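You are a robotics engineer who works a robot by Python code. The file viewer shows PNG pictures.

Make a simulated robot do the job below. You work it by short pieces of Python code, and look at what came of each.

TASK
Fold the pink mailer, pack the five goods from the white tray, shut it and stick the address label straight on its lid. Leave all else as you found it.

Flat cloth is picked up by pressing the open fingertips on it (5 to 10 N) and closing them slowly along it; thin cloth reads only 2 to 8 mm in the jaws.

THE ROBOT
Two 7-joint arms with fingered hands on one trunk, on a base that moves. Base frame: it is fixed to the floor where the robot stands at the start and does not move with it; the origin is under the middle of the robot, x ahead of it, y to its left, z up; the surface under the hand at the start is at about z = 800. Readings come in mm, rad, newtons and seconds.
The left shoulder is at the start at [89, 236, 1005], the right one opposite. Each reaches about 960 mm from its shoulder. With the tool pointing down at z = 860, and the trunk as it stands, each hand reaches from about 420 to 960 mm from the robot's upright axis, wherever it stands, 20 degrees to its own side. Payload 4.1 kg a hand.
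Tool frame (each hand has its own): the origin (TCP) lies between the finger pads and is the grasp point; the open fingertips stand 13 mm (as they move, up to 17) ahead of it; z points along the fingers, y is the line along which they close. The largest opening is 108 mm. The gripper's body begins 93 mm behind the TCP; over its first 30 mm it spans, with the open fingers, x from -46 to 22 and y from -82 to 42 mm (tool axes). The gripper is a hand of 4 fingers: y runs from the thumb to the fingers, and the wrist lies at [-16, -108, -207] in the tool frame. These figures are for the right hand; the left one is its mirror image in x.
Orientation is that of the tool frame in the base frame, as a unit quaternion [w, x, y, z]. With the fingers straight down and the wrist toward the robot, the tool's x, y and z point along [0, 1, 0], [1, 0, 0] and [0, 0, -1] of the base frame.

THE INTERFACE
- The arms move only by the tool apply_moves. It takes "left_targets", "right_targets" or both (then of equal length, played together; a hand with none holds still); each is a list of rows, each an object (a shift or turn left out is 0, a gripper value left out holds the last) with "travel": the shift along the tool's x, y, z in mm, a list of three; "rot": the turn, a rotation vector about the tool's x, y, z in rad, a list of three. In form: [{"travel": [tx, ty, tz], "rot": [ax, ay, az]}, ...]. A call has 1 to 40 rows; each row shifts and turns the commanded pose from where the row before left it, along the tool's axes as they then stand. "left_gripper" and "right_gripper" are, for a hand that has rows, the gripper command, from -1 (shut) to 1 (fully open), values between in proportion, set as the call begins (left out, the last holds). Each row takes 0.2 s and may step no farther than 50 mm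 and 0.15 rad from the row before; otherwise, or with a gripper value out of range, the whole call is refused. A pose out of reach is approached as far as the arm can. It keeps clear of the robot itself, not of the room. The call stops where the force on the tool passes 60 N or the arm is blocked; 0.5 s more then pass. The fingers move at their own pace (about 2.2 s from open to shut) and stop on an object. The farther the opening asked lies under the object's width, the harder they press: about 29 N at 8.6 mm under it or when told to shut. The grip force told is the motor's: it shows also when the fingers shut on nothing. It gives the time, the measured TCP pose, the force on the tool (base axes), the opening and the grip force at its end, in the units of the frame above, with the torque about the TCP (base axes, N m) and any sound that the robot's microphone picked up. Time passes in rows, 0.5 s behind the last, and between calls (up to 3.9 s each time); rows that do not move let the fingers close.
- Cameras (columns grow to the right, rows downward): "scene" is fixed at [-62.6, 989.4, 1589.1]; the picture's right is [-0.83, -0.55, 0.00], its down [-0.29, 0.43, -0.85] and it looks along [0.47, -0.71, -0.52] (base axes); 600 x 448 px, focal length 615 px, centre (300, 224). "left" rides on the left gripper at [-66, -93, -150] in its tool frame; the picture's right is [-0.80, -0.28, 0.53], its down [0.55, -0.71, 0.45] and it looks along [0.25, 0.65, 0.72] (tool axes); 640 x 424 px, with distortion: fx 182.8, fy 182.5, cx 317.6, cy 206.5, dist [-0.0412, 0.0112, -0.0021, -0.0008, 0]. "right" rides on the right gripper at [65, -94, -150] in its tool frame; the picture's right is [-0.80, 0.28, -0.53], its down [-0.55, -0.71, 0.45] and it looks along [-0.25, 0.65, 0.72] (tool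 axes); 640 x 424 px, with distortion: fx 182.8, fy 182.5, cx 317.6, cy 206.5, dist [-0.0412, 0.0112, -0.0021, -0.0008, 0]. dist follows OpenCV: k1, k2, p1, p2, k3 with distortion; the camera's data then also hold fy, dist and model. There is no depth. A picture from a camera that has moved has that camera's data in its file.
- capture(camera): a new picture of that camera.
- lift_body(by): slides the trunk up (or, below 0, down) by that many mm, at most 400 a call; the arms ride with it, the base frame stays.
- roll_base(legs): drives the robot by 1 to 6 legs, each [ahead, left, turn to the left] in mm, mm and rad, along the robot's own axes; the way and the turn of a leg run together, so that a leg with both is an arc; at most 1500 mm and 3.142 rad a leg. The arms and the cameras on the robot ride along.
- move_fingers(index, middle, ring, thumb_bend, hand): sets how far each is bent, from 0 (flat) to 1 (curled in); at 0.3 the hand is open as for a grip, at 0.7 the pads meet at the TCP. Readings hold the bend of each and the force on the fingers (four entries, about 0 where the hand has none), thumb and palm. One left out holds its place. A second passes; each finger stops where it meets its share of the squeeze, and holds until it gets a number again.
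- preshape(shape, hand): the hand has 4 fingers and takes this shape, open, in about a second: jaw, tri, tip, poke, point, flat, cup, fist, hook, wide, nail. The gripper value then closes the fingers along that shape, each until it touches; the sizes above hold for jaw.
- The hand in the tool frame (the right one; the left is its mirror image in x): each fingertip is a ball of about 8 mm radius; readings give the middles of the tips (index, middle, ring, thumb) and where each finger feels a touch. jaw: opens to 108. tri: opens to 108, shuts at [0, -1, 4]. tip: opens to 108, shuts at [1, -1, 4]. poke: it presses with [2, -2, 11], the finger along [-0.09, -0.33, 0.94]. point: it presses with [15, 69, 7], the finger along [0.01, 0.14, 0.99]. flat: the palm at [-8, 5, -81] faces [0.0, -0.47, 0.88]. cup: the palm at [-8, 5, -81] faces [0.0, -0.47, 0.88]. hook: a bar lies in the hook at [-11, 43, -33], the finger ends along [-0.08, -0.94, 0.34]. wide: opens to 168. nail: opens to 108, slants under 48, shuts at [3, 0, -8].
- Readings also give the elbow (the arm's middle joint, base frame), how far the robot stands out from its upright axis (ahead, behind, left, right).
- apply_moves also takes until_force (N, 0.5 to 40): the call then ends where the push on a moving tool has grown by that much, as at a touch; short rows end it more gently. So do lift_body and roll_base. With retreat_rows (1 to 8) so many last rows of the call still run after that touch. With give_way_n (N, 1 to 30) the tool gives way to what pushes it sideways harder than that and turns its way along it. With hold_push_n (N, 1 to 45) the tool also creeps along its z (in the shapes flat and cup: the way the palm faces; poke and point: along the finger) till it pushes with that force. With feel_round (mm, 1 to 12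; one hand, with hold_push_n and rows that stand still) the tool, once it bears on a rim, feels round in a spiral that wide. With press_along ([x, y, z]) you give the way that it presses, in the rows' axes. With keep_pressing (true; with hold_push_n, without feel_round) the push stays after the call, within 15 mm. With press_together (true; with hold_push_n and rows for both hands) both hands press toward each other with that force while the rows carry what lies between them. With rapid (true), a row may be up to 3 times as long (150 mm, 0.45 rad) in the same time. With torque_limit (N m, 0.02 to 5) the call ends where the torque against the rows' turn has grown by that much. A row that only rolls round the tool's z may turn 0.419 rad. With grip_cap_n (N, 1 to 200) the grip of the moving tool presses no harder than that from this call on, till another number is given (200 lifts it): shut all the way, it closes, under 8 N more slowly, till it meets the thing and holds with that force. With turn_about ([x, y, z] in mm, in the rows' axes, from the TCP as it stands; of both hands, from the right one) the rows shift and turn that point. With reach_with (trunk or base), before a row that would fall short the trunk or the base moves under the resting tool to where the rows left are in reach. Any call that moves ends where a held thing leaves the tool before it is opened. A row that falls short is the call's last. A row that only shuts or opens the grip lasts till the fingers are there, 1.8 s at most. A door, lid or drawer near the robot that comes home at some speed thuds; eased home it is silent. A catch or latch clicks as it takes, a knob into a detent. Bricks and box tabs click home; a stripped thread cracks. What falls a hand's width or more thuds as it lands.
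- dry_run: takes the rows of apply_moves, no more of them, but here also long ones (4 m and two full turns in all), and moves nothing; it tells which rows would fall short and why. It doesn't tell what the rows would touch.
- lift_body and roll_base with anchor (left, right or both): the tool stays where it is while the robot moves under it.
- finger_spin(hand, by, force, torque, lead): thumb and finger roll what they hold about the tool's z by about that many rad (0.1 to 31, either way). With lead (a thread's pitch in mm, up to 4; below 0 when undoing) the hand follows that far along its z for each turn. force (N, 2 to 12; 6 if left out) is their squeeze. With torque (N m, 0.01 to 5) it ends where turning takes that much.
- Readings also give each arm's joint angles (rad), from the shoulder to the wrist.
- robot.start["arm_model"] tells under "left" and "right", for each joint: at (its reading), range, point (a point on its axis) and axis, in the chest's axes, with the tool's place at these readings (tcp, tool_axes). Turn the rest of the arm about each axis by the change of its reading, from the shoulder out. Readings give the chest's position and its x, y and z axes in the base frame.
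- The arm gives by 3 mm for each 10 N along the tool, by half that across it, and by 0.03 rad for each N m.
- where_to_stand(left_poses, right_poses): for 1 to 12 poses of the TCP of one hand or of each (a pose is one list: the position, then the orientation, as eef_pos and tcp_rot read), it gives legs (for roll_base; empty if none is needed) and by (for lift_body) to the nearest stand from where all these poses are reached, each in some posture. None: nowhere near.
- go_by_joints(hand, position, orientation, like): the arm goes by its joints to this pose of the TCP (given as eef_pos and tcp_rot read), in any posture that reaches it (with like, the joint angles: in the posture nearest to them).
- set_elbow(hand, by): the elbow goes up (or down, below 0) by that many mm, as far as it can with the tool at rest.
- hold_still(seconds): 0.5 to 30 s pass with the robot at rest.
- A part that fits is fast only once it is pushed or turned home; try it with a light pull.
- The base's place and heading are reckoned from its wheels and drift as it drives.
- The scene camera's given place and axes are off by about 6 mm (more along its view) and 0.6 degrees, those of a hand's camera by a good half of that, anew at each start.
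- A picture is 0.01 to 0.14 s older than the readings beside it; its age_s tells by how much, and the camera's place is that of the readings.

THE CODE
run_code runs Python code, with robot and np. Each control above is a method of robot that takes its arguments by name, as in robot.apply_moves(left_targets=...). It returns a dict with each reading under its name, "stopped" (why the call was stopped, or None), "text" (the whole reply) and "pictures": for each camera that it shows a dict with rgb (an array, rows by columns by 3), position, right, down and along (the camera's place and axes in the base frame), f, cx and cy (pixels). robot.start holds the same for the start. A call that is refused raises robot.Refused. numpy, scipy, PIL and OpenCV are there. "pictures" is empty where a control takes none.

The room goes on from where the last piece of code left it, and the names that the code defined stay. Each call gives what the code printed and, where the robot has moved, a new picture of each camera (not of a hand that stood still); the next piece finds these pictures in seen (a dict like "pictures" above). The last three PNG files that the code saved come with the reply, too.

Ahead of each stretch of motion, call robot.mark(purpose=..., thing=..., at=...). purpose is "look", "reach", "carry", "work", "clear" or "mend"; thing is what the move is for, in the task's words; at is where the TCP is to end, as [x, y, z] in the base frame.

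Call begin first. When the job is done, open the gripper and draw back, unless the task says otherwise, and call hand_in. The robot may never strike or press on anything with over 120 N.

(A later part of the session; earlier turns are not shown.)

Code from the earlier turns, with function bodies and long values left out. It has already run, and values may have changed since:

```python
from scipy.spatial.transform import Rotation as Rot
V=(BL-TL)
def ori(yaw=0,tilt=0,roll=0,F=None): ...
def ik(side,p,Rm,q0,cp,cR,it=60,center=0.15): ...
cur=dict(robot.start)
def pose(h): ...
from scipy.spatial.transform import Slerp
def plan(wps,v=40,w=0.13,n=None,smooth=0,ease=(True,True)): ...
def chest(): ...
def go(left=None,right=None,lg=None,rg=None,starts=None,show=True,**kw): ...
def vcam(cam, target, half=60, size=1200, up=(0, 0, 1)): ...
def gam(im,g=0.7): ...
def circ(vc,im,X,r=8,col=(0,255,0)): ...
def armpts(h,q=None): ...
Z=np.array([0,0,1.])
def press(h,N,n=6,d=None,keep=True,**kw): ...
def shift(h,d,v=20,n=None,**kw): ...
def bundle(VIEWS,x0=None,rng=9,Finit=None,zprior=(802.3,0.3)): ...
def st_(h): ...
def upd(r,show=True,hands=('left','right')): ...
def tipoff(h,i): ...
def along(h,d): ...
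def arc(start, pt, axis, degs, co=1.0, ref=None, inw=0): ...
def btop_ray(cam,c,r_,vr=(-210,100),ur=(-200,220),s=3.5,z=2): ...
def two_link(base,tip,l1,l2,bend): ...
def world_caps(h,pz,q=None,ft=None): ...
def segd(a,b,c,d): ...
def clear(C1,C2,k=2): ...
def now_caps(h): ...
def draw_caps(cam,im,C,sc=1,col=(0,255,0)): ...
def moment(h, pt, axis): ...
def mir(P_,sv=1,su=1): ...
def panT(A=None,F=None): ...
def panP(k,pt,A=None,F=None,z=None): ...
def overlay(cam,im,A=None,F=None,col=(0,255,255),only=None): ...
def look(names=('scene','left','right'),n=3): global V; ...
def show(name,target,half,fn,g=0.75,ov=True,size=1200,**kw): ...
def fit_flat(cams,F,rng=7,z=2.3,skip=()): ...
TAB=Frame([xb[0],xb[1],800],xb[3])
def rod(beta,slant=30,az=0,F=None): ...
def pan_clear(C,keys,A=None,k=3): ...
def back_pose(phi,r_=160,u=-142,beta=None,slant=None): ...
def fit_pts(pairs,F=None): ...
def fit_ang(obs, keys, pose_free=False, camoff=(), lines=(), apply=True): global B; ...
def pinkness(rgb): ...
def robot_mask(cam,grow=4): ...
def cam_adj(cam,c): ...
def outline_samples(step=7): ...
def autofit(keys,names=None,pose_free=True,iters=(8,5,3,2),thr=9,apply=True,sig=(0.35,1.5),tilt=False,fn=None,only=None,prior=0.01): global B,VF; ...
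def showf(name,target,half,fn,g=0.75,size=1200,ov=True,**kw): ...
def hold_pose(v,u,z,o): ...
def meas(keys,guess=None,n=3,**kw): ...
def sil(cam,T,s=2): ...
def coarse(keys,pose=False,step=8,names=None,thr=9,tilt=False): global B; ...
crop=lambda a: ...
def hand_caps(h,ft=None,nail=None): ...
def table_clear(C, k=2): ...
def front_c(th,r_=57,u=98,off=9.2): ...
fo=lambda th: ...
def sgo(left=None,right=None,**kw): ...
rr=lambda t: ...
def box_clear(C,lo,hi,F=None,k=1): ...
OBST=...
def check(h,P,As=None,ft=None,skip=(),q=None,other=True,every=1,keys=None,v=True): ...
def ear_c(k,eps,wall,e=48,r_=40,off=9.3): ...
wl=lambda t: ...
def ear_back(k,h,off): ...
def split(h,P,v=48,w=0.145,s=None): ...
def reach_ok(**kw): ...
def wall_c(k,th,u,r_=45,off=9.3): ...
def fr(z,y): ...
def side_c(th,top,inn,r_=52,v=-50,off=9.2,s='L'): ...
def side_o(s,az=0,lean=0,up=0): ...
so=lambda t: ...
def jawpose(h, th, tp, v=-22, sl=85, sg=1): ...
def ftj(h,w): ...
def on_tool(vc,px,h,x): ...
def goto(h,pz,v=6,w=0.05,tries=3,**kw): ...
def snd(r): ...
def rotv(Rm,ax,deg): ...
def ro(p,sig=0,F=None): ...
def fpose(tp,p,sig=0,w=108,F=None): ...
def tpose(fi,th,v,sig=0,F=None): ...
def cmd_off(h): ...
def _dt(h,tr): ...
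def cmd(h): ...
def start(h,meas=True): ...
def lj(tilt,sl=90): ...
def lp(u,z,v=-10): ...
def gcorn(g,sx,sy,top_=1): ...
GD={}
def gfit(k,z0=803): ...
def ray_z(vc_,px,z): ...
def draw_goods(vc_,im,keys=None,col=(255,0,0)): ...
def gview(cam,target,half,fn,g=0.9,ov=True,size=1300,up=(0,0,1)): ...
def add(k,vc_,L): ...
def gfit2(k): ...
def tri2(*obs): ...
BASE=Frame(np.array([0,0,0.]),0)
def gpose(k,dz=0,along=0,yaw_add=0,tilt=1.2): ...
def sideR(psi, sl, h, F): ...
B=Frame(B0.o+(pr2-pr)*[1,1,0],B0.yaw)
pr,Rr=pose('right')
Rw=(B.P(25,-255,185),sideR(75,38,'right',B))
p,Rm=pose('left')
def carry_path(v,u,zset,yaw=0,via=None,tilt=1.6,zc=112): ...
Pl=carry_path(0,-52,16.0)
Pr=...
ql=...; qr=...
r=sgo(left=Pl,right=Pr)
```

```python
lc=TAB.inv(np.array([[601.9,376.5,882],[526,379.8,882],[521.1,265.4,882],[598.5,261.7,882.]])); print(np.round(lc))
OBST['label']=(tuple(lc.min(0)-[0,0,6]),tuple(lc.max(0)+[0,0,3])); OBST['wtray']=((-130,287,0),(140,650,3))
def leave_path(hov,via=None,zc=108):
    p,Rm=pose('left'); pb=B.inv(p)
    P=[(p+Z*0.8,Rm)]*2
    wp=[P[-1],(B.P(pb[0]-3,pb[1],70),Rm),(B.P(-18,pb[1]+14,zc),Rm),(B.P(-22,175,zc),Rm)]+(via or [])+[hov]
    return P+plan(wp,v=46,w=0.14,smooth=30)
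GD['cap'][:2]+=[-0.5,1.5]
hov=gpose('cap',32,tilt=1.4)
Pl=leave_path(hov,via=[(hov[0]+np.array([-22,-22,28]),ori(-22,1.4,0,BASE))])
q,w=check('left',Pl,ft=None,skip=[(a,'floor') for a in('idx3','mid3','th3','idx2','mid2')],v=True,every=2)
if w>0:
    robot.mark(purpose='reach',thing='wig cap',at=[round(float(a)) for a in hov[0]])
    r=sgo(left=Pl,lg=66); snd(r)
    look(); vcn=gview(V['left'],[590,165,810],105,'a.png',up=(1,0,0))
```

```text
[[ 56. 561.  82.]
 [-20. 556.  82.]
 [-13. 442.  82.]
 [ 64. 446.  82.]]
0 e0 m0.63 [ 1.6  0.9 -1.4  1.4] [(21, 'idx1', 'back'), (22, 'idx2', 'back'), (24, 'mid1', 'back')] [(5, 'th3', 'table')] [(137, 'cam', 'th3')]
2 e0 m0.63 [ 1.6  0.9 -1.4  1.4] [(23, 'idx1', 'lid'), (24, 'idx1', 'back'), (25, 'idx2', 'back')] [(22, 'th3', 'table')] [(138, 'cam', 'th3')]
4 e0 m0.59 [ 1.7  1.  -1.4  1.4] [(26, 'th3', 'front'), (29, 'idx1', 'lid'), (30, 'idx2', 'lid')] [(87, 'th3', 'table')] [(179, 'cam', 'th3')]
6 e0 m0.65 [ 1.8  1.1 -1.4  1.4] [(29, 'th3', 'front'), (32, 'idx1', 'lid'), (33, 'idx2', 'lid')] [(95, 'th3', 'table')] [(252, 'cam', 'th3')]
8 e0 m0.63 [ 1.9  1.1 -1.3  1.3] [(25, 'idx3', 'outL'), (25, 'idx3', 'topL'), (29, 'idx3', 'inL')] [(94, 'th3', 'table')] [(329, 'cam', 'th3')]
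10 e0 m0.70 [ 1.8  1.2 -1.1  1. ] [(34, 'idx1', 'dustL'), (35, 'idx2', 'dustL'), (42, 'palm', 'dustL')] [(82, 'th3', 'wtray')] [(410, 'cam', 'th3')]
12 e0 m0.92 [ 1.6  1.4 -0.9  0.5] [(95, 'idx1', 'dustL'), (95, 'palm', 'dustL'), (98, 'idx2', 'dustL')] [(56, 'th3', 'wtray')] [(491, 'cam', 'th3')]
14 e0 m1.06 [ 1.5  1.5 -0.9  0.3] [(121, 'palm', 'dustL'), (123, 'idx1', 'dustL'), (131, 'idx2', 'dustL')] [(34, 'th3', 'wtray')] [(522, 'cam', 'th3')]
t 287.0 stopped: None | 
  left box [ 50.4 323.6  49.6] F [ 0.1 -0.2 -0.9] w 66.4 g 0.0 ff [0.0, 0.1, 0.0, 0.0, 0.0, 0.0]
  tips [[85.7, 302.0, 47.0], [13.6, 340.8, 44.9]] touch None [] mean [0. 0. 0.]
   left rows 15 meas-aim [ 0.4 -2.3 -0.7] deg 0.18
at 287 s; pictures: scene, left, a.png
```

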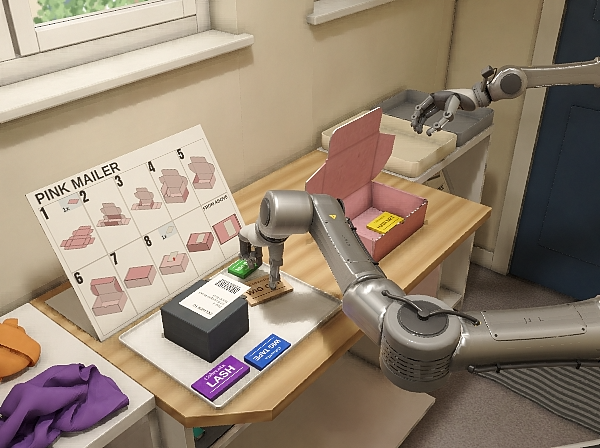

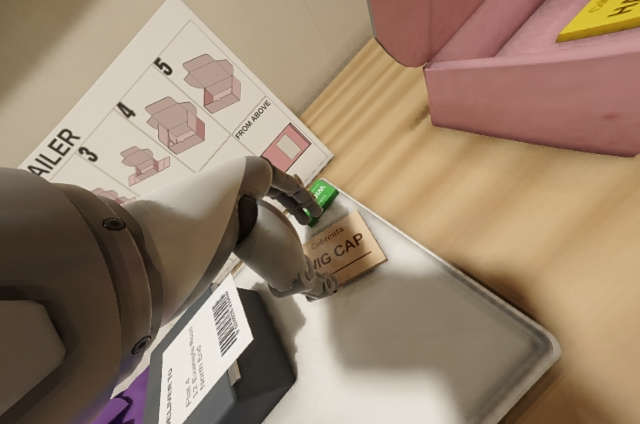

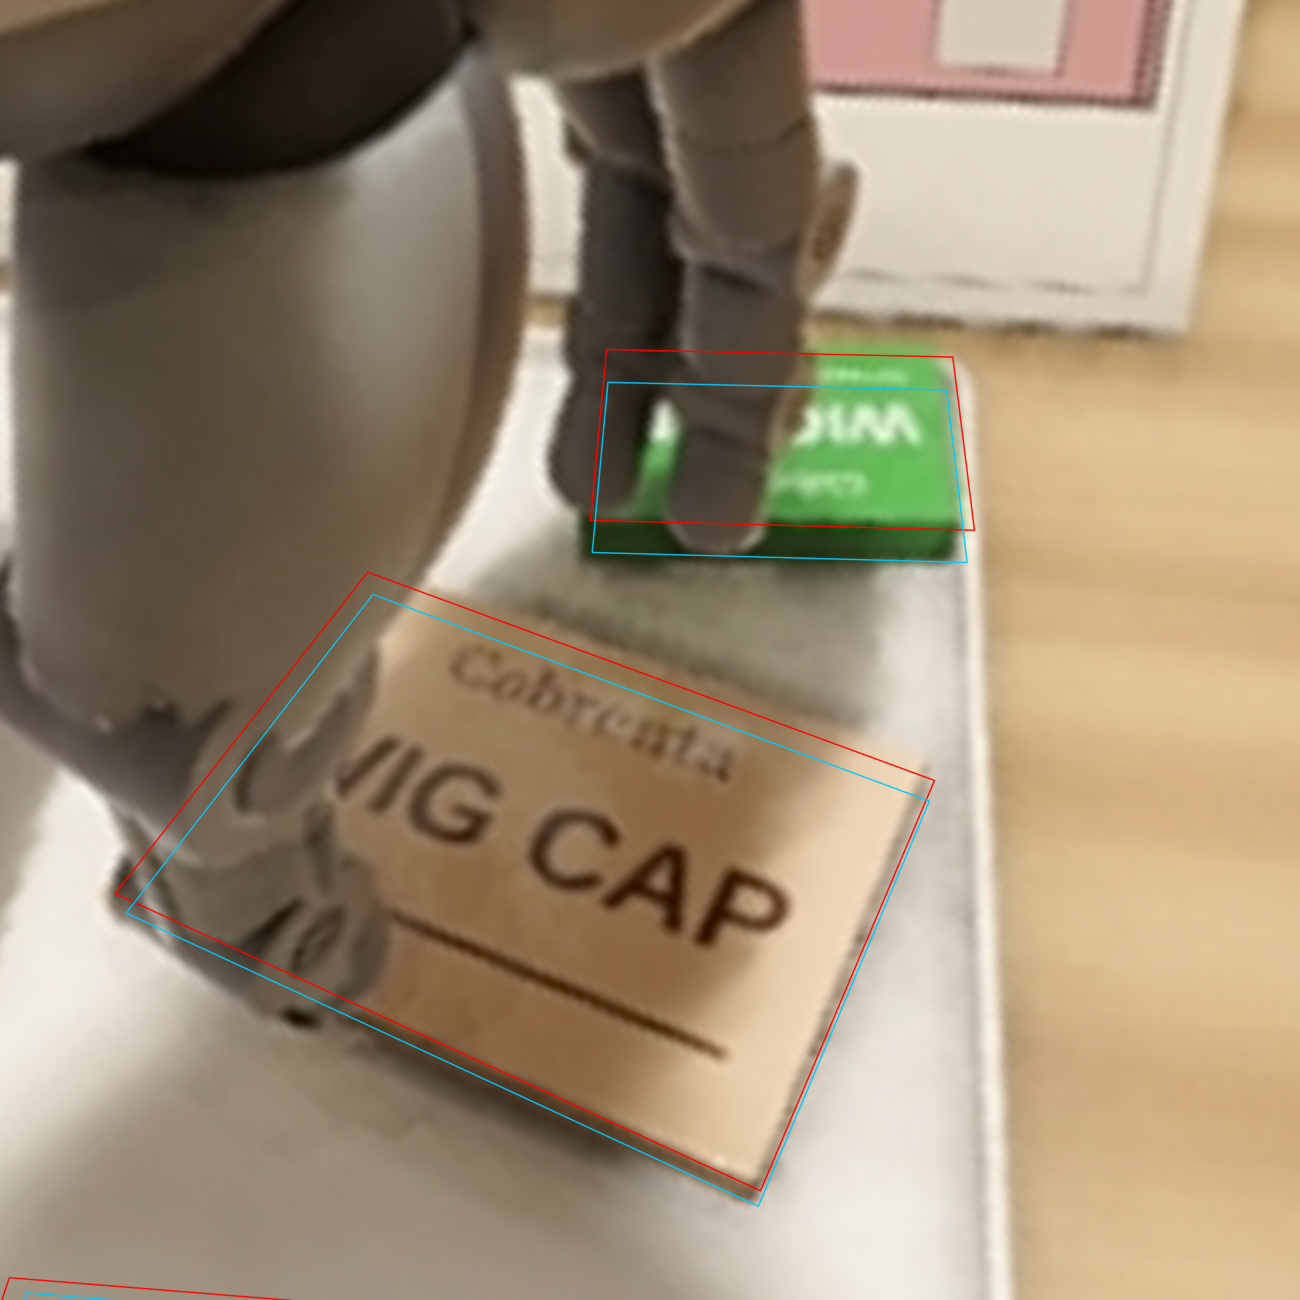

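```python
def grab(g,w,capn=8,push=2.5):
    p,Rm=pose('left'); P=plan([(p,Rm),(g[0]+Z*9,g[1])],v=9,w=0.05,ease=(False,False))+[(g[0]+Z*a,g[1]) for a in(5,2,-1,-4,-7)]
    r=sgo(left=P,lg=w,until_force=2.5); print(cur['left_eef_pos'],cur.get('left_touch'))
    if cur['left_eef_pos'][2]>g[0][2]+3.2: print('touched high'); return False
    p,Rm=pose('left'); r=go(left=[(p,Rm)]*3,lg=0,grip_cap_n=capn,hold_push_n=push,starts={'left':(p,Rm)})
    print(cur['left_eef_pos'],cur['left_fingertips'],cur.get('left_touch')); return True
g=gpose('cap',0,along=-7,tilt=1.4); g=(g[0]+g[1][:,1]*[1,1,0]*0.5,g[1])
robot.mark(purpose='reach',thing='wig cap',at=[round(float(a)) for a in g[0]])
grab(g,83)
look(); vcn=gview(V['left'],[590,165,810],105,'a.png',up=(1,0,0))
```

```text
t 289.4 stopped: stopped in row 8 (left hand): the force on the tool changed by as much as was asked; the commanded pose now lies on the row's line, as far along as the tool got | 
  left box [ 46.8 319.1  16.9] F [ 0.1 -0.2 -0.4] w 84.1 g 0.0 ff [0.1, 0.0, 0.0, 0.0, 0.3, 0.0]
  tips [[89.3, 294.1, 14.2], [2.5, 340.7, 13.3]] touch None [] mean [0. 0. 0.]
   left rows 8 meas-aim [-1.3 -0.   5.6] deg 0.18
[550.3, 175.4, 816.9] None
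t 291.7 stopped: None | 
  left box [ 46.8 319.3  16.9] F [-0.2  0.7  2.8] w 64.6 g 8.4 ff [3.4, 4.2, 0.0, 0.0, 9.0, 0.0]
  tips [[80.5, 297.5, 13.4], [8.1, 337.3, 12.2]] touch [[-8.9, 32.4, 4.7], [9.3, 33.2, 4.7], None, [4.2, -38.2, 5.3]] [[74.5, 300.2, 13.0], [81.3, 317.1, 13.1], [12.3, 335.9, 10.6]] mean [-0.2   0.77  2.64]
   left rows 3 meas-aim [-0.   0.2  0. ] deg 0.0
[550.3, 175.6, 816.9] [[-9.5, 38.9, 4.5], [9.1, 37.5, 3.9], [27.2, -6.3, -71.0], [4.2, -42.6, 3.6]] [[-8.9, 32.4, 4.7], [9.3, 33.2, 4.7], None, [4.2, -38.2, 5.3]]
at 292 s; pictures: scene, left, a.png
```

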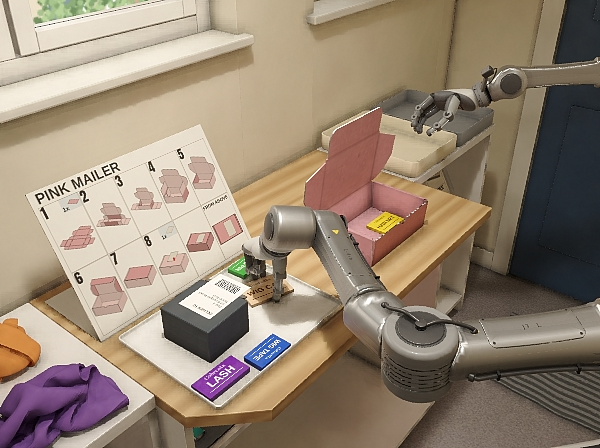

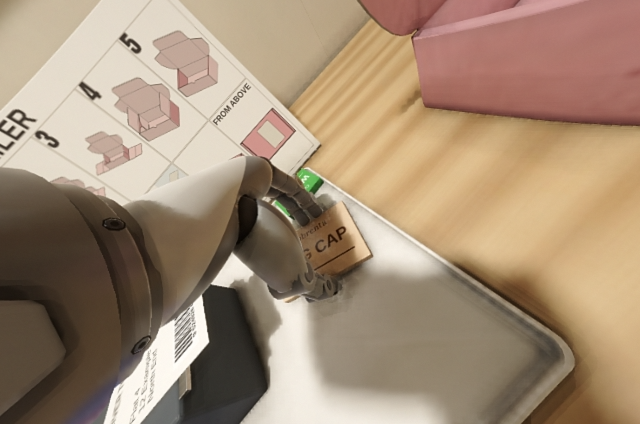

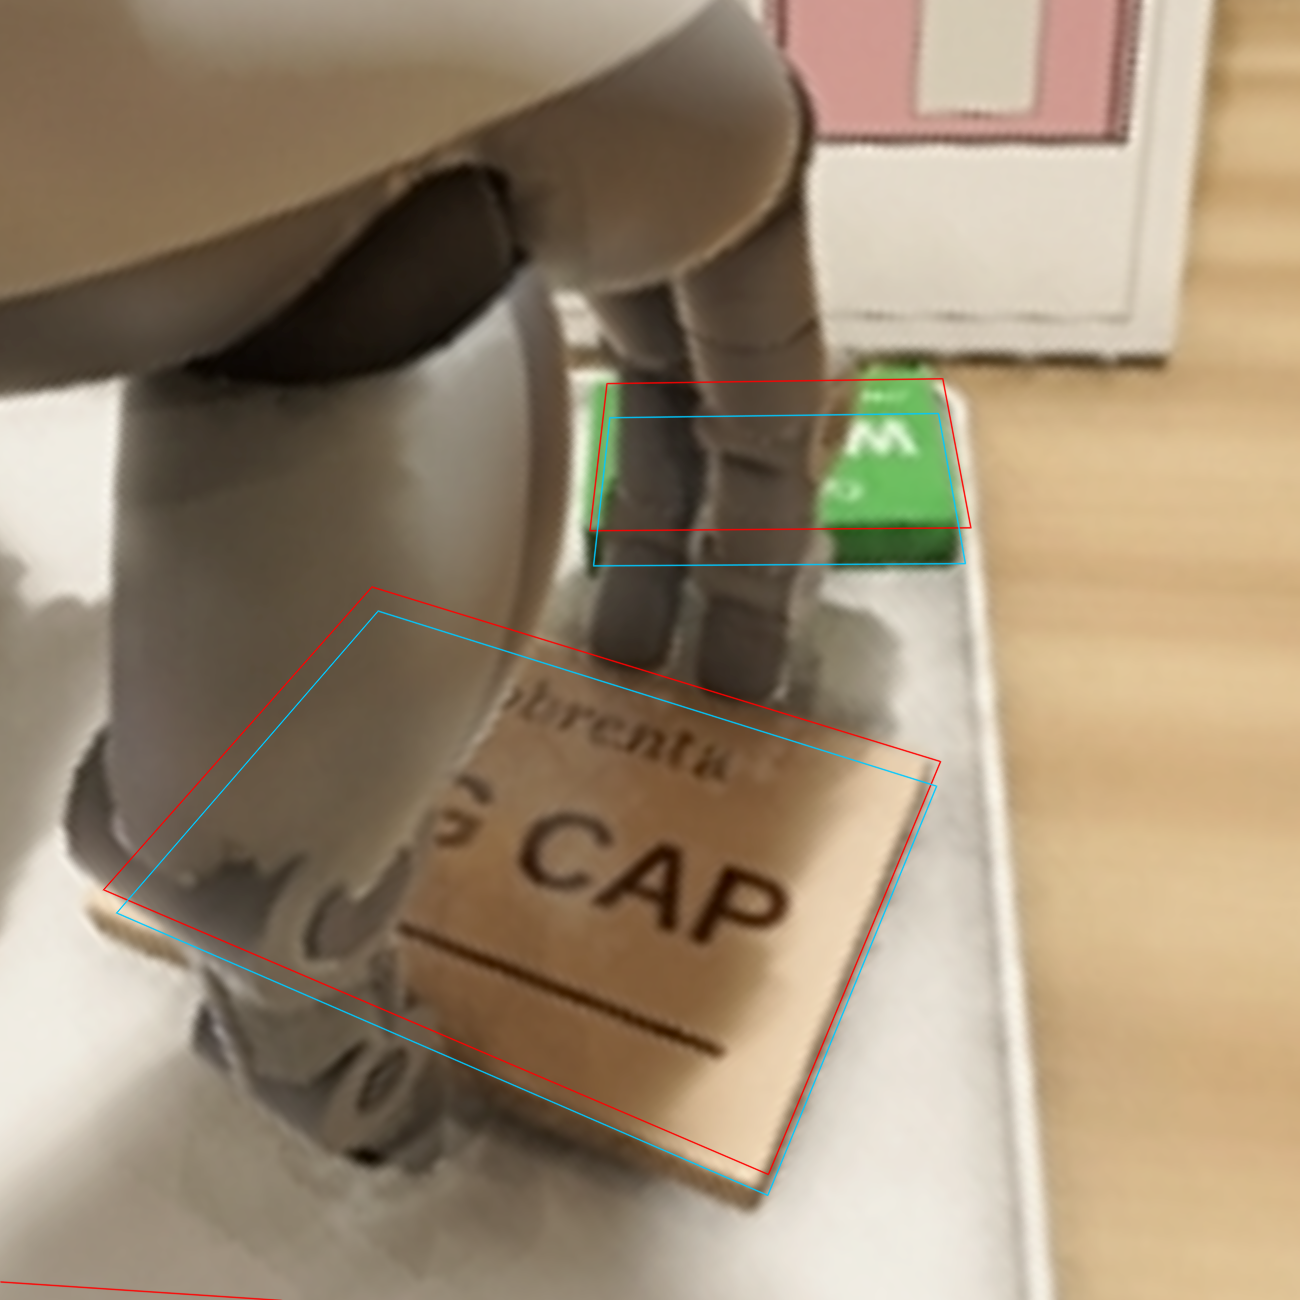

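```python
_=autofit(['front','lid','dustL','dustR','tuck'],iters=(6,4,3,2))
p,Rm=pose('left')
Pl=carry_path(-1,37,16.6,tilt=1.4,via=[(p+np.array([-45,-40,72]),ori(-18,1.4,0,BASE))])
q,w=check('left',Pl,skip=[(a,'floor') for a in('idx3','mid3','th3','idx2','mid2')])
print([np.round(B.inv(a[0])).tolist() for a in Pl])
```

```text
{'front': (84.8, 0.4), 'lid': (13.0, 0.3), 'dustL': (0.8, 0.6), 'dustR': (10.2, 0.6), 'tuck': (0.1, 0.8)} pose [ 1.2  0.5 -0.1] n {'scene': 242, 'left': 57, 'right': 242} med 0.35
  cams {'scene': [-0.0, -0.0, 0.1, -0.0, 0.0, -0.0], 'left': [0.0, 0.1, 0.1, 0.4, 0.1, -0.2], 'right': [-0.0, -0.0, -0.3, 0.1, 0.1, 0.5]}
0 e0 m1.03 [ 1.5  1.3 -1.   0.3] [(117, 'palm', 'dustL'), (120, 'idx1', 'dustL'), (132, 'idx2', 'dustL')] [(5, 'th3', 'wtray')] [(515, 'cam', 'th3')]
1 e0 m1.02 [ 1.5  1.3 -1.   0.3] [(116, 'palm', 'dustL'), (118, 'idx1', 'dustL'), (128, 'idx2', 'dustL')] [(13, 'th3', 'wtray')] [(515, 'cam', 'th3')]
2 e0 m1.00 [ 1.5  1.3 -1.   0.4] [(110, 'palm', 'dustL'), (112, 'idx1', 'dustL'), (119, 'idx2', 'dustL')] [(30, 'th3', 'wtray')] [(510, 'cam', 'th3')]
3 e0 m0.91 [ 1.6  1.3 -1.1  0.5] [(95, 'idx1', 'dustL'), (97, 'palm', 'dustL'), (98, 'idx2', 'dustL')] [(54, 'th3', 'wtray')] [(493, 'cam', 'th3')]
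4 e0 m0.77 [ 1.7  1.2 -1.1  0.7] [(67, 'idx1', 'dustL'), (68, 'idx2', 'dustL'), (73, 'palm', 'dustL')] [(72, 'th3', 'wtray')] [(457, 'cam', 'th3')]
5 e0 m0.68 [ 1.8  1.1 -1.2  0.9] [(40, 'idx1', 'dustL'), (42, 'idx2', 'dustL'), (50, 'idx3', 'dustL')] [(85, 'th3', 'wtray')] [(415, 'cam', 'th3')]
6 e0 m0.63 [ 1.9  1.1 -1.3  1.1] [(28, 'idx1', 'dustL'), (29, 'idx2', 'dustL'), (34, 'idx3', 'dustL')] [(95, 'th3', 'table')] [(372, 'cam', 'th3')]
7 e0 m0.63 [ 1.9  1.  -1.4  1.2] [(28, 'idx3', 'outL'), (28, 'idx3', 'topL'), (30, 'idx1', 'dustL')] [(98, 'th3', 'table')] [(330, 'cam', 'th3')]
8 e0 m0.62 [ 1.9  1.  -1.4  1.3] [(23, 'th3', 'inL'), (23, 'th3', 'topL'), (25, 'mid3', 'inL')] [(98, 'th3', 'table')] [(290, 'cam', 'th3')]
9 e0 m0.62 [ 1.8  1.  -1.4  1.3] [(22, 'th3', 'front'), (25, 'idx1', 'lid'), (26, 'idx2', 'lid')] [(87, 'th3', 'table')] [(249, 'cam', 'th3')]
10 e0 m0.66 [ 1.8  1.  -1.3  1.4] [(20, 'th2', 'front'), (21, 'idx1', 'lid'), (21, 'th3', 'front')] [(50, 'th3', 'table')] [(222, 'cam', 'th3')]
11 e0 m0.70 [ 1.7  0.9 -1.3  1.4] [(20, 'idx2', 'back'), (21, 'idx1', 'back'), (21, 'idx1', 'lid')] [(22, 'th3', 'table')] [(216, 'cam', 'th3')]
12 e0 m0.71 [ 1.7  0.9 -1.3  1.4] [(17, 'idx2', 'back'), (19, 'idx1', 'back'), (19, 'idx3', 'back')] [(9, 'th3', 'table')] [(215, 'cam', 'th3')]
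13 e0 m0.72 [ 1.7  0.9 -1.3  1.4] [(17, 'idx2', 'back'), (18, 'idx3', 'back'), (18, 'mid2', 'back')] [(3, 'th3', 'table')] [(215, 'cam', 'th3')]
[[45.0, 319.0, 22.0], [45.0, 319.0, 30.0], [41.0, 315.0, 46.0], [27.0, 299.0, 71.0], [6.0, 266.0, 89.0], [-10.0, 227.0, 101.0], [-20.0, 186.0, 109.0], [-22.0, 142.0, 112.0], [-20.0, 99.0, 112.0], [-15.0, 58.0, 101.0], [-6.0, 40.0, 64.0], [-2.0, 37.0, 36.0], [-1.0, 37.0, 23.0], [-1.0, 37.0, 17.0]]
at 292 s; pictures: none, as the robot has not moved
```

```python
def carry_path(v,u,zset,yaw=0,via=None,tilt=1.6,zc=112,du=12):
    p,Rm=pose('left'); R2=ori(yaw,tilt,0); pb=B.inv(p)
    P=[(p+Z*a,Rm) for a in(5,13)]
    wp=[P[-1],(p+Z*45,Rm)]+(via or [])+[(B.P(-24,185,zc),R2),(B.P(-18,u+du,zc+2),R2),(B.P(v-3,u+min(du,0),70),R2),(B.P(v,u,zset+6),R2)]
    P+=plan(wp,v=44,w=0.13,smooth=30)+[(B.P(v,u,zset),R2)]
    return P
Pl=carry_path(-1,37,16.6,tilt=1.4,via=[(p+np.array([-45,-40,72]),ori(-18,1.4,0,BASE))],du=-3,zc=116)
print([np.round(B.inv(a[0])).tolist() for a in Pl[6:]])
robot.mark(purpose='carry',thing='wig cap',at=[round(float(a)) for a in Pl[-1][0]])
r=sgo(left=Pl); snd(r); print(cur['left_fingertips'])
```

```text
[[-18.0, 198.0, 110.0], [-22.0, 157.0, 116.0], [-21.0, 117.0, 117.0], [-19.0, 76.0, 116.0], [-13.0, 41.0, 100.0], [-5.0, 35.0, 61.0], [-2.0, 36.0, 35.0], [-1.0, 37.0, 23.0], [-1.0, 37.0, 17.0]]
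t 295.2 stopped: None | 
  left box [-1.3 34.9 15.9] F [-0.9  0.9  2.4] w 64.5 g 8.2 ff [2.9, 3.8, 0.0, 0.0, 9.2, 0.0]
  tips [[38.1, 24.5, 12.9], [-44.1, 39.9, 11.6]] touch [[-10.0, 31.9, 5.0], [8.4, 33.0, 4.5], None, [3.6, -39.2, 5.7]] [[30.7, 24.9, 11.7], [31.8, 43.3, 12.3], [-40.4, 38.6, 9.2]] mean [0. 0. 0.]
   left rows 15 meas-aim [-0.3 -2.1 -0.7] deg 0.12
[[-10.4, 39.3, 4.0], [9.0, 38.8, 3.8], [27.8, -5.2, -71.7], [4.9, -42.9, 3.2]]
at 295 s; pictures: scene, left
```

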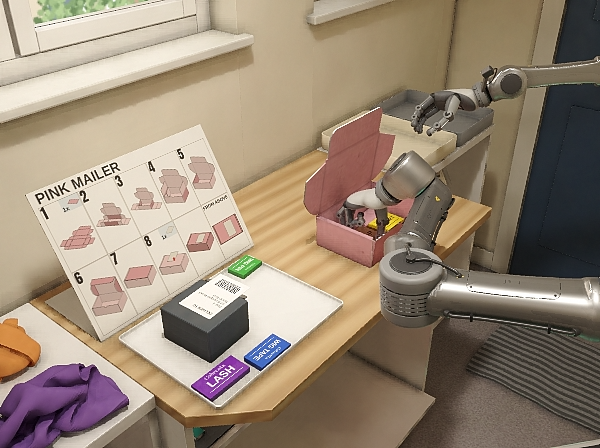

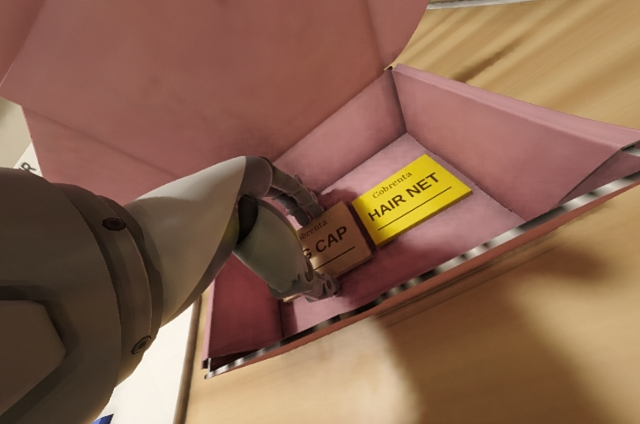

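```python
GD['pin'][:2]+=[0.8,2.0]
hov=gpose('pin',34,along=3,tilt=1.5); hov=(hov[0]+[-16,0,0],hov[1])
Pl=leave_path(hov,via=[(B.P(15,272,98),ori(0,1.5,0)),(hov[0]+np.array([-28,-2,22]),hov[1])])
ft=np.array(cur['left_fingertips']); ft[:2,1]+=7; ft[3,1]-=7
q,w=check('left',Pl,ft=ft,skip=[(a,'floor') for a in('idx3','mid3','th3','idx2','mid2')],v=True,every=2)
if w>0:
    robot.mark(purpose='reach',thing='wig pin',at=[round(float(a)) for a in hov[0]])
    r=sgo(left=Pl,lg=78); snd(r)
    look(); vcn=gview(V['left'],[636,140,812],60,'a.png',up=(1,0,0)); vcs=gview(V['scene'],[636,140,812],70,'b.png')
```

```text
0 e0 m0.64 [ 1.7  0.8 -1.4  1.3] [(12, 'idx2', 'back'), (13, 'idx3', 'back'), (13, 'mid2', 'back')] [(3, 'th3', 'table')] [(214, 'cam', 'th3')]
2 e0 m0.64 [ 1.7  0.9 -1.4  1.4] [(14, 'th3', 'front'), (15, 'idx2', 'back'), (16, 'mid2', 'back')] [(22, 'th3', 'table')] [(215, 'cam', 'th3')]
4 e0 m0.61 [ 1.8  1.  -1.4  1.3] [(18, 'th3', 'front'), (23, 'idx1', 'lid'), (24, 'mid1', 'lid')] [(89, 'th3', 'table')] [(258, 'cam', 'th3')]
6 e0 m0.63 [ 1.9  1.1 -1.3  1.2] [(25, 'idx1', 'dustL'), (26, 'idx2', 'dustL'), (26, 'mid1', 'dustL')] [(94, 'th3', 'table')] [(343, 'cam', 'th3')]
8 e0 m0.74 [ 1.8  1.1 -1.2  1. ] [(52, 'idx1', 'dustL'), (54, 'idx2', 'dustL'), (56, 'palm', 'dustL')] [(84, 'th3', 'wtray')] [(417, 'cam', 'th3')]
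10 e0 m0.93 [ 1.4  1.1 -1.1  0.9] [(80, 'cam', 'dustL'), (96, 'palm', 'dustL'), (98, 'flange', 'dustL')] [(35, 'idx2', 'card')] [(445, 'cam', 'th3')]
12 e0 m0.99 [ 1.2  1.2 -1.   0.8] [(53, 'cam', 'dustL'), (90, 'wrist2', 'dustL'), (96, 'fore', 'dustL')] [(-2, 'idx2', 'card')] [(450, 'cam', 'th3')]
at 295 s; pictures: none, as the robot has not moved
```

```python
robot.mark(purpose='reach',thing='wig pin',at=[round(float(a)) for a in hov[0]])
r=sgo(left=Pl,lg=78); snd(r)
look(); vcn=gview(V['left'],[636,140,812],60,'a.png',up=(1,0,0)); vcs=gview(V['scene'],[636,140,812],70,'b.png')
```

```text
t 298.3 stopped: None | 
  left box [116.1 299.   50. ] F [-0.  -0.6  0.3] w 77.0 g 0.0 ff [0.1, 0.0, 0.1, 0.0, 0.1, 0.0]
  tips [[162.8, 292.8, 47.4], [68.9, 300.9, 45.5]] touch None [] mean [0. 0. 0.]
   left rows 13 meas-aim [-0.2  1.3 -2.3] deg 0.16
at 298 s; pictures: scene, left, a.png, b.png
```

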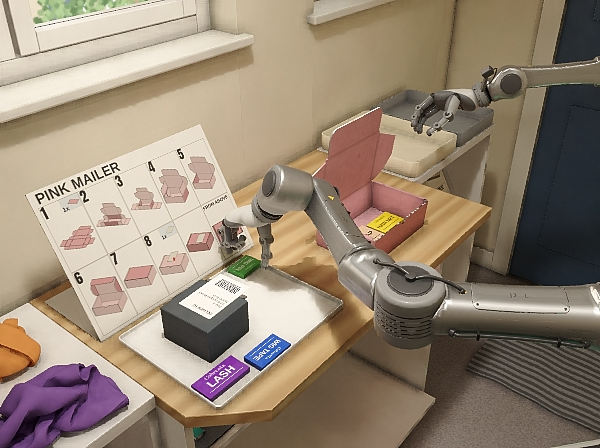

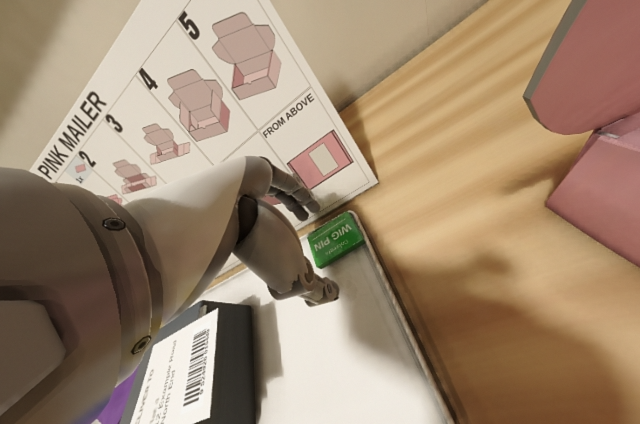

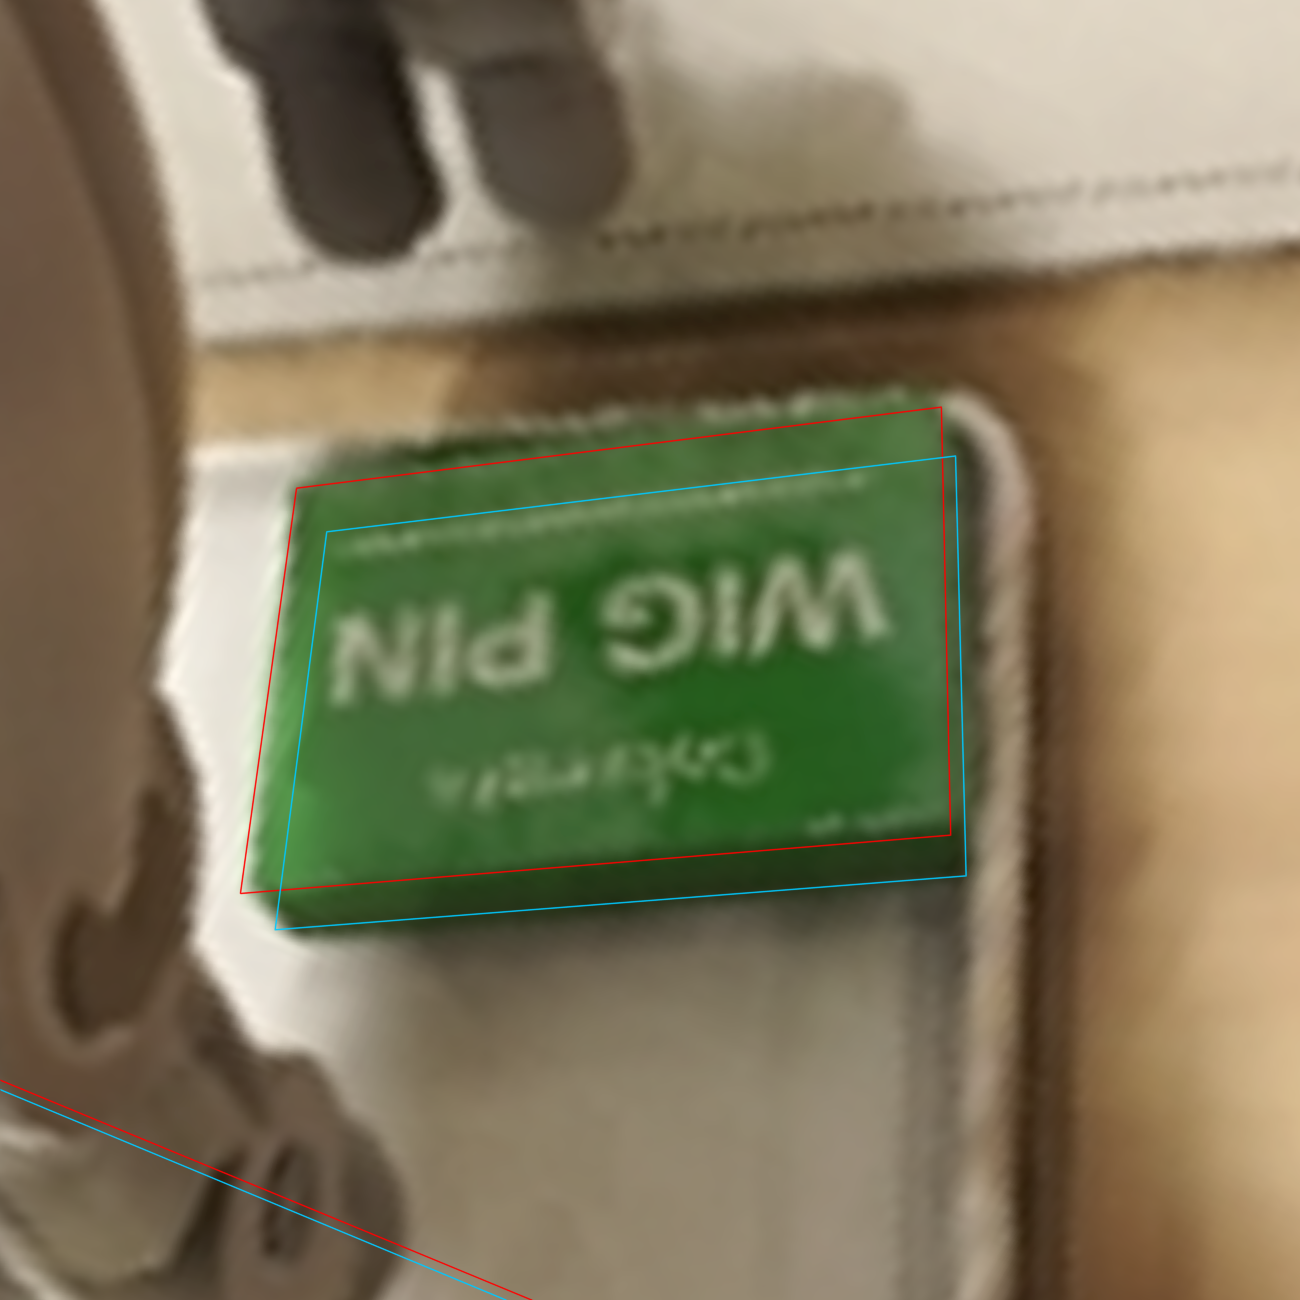

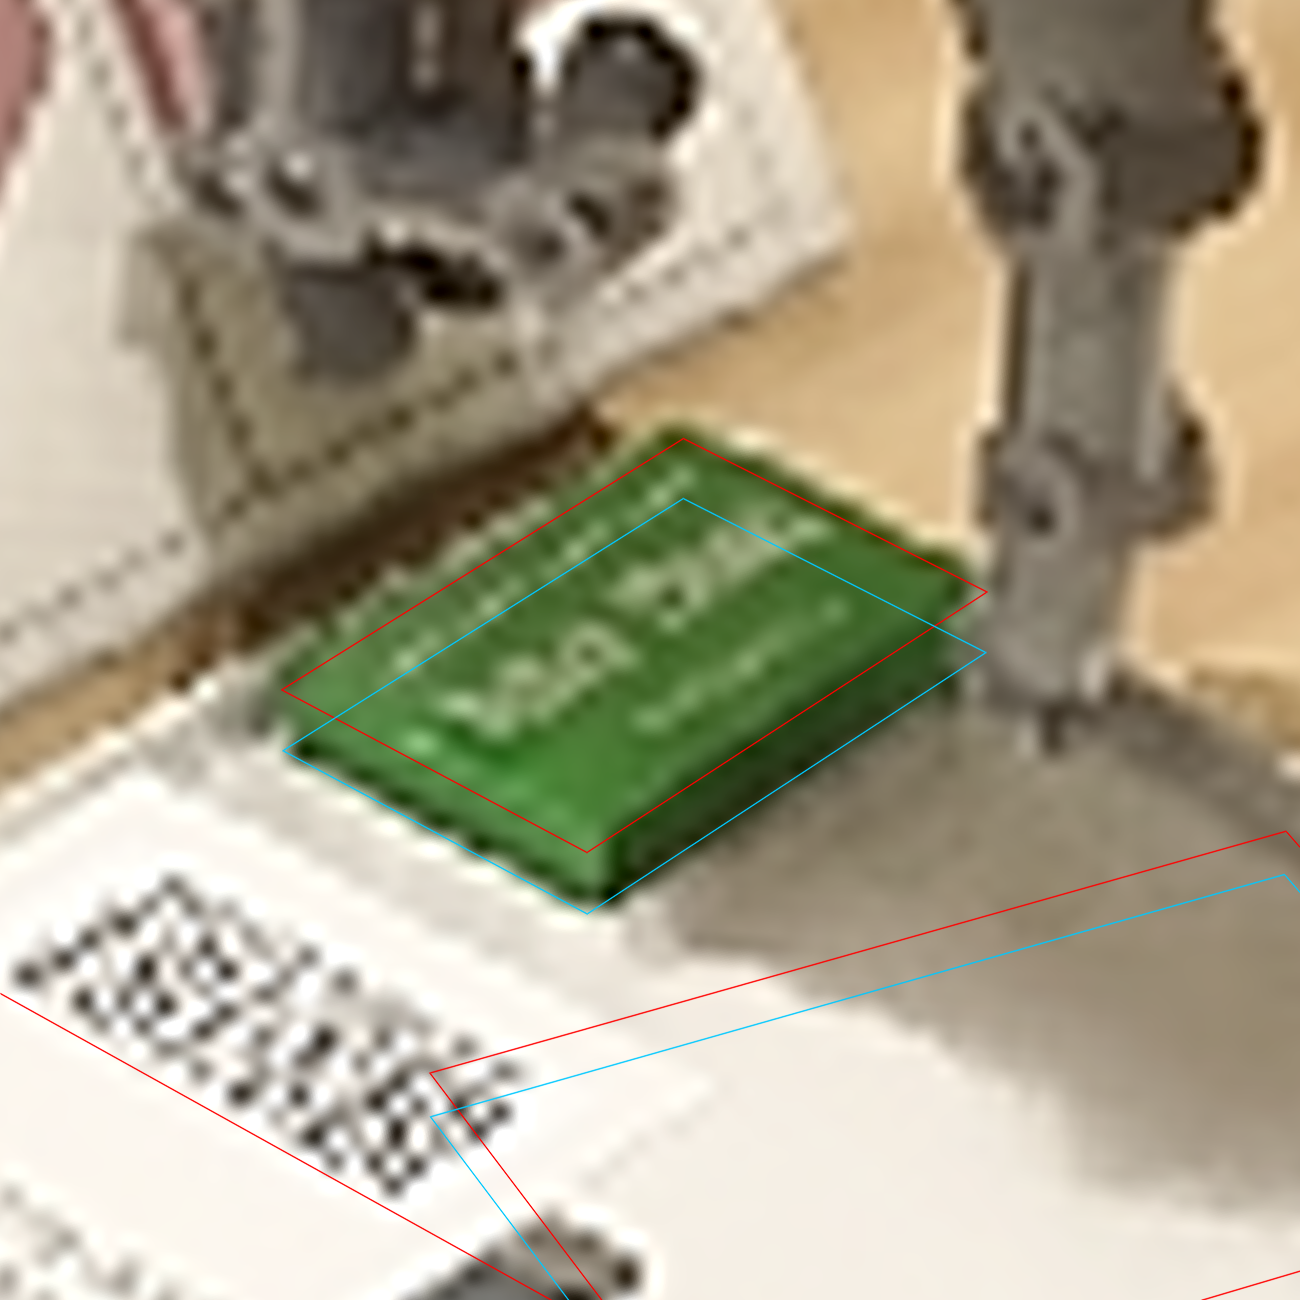

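```python
p,Rm=pose('left'); print(p,np.round(p+np.array(cur['left_fingertips'])@Rm.T,1))
g=(np.array([p[0]+1.0,p[1]+1,818.]),Rm)
P=plan([(p,Rm),(g[0]+Z*14,Rm)],v=9,ease=(False,False))+[(g[0]+Z*a,Rm) for a in(11,8,6,4,2,0,-2,-4)]
robot.mark(purpose='reach',thing='wig pin',at=[round(float(a)) for a in g[0]+Z*6])
r=sgo(left=P,until_force=1.8); p,Rm=pose('left'); print(p,np.round(p+np.array(cur['left_fingertips'])@Rm.T,1),[None if t is None else np.round(p+Rm@t,1) for t in cur['left_touch']] if cur.get('left_touch') else None)
look(); vcn=gview(V['left'],[636,140,812],60,'a.png',up=(1,0,0)); vcs=gview(V['scene'],[636,140,812],70,'b.png')
```

```text
[618.7 148.3 850. ] [[664.5 137.1 847.4]
 [666.  155.3 847. ]
 [612.  175.9 909. ]
 [572.  155.2 845.5]]
t 301.0 stopped: stopped in row 10 (left hand): the force on the tool changed by as much as was asked; the commanded pose now lies on the row's line, as far along as the tool got | 
  left box [118.2 300.   22. ] F [-0.   0.2  0.8] w 77.3 g 0.0 ff [0.1, 0.6, 0.0, 0.0, 0.0, 0.0]
  tips [[165.0, 293.8, 19.5], [71.0, 302.0, 17.4]] touch [None, [10.1, 44.6, 10.4], None, None] [[162.4, 312.8, 12.7]] mean [0. 0. 0.]
   left rows 11 meas-aim [ 1.2 -0.1  8. ] deg 0.11
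[620.9 149.1 822. ] [[666.7 137.9 819.5]
 [668.5 157.1 819.6]
 [614.1 176.8 881. ]
 [574.2 156.  817.4]] [None, array([666.2, 157.1, 812.7]), None, None]
at 301 s; pictures: scene, left, a.png, b.png
```

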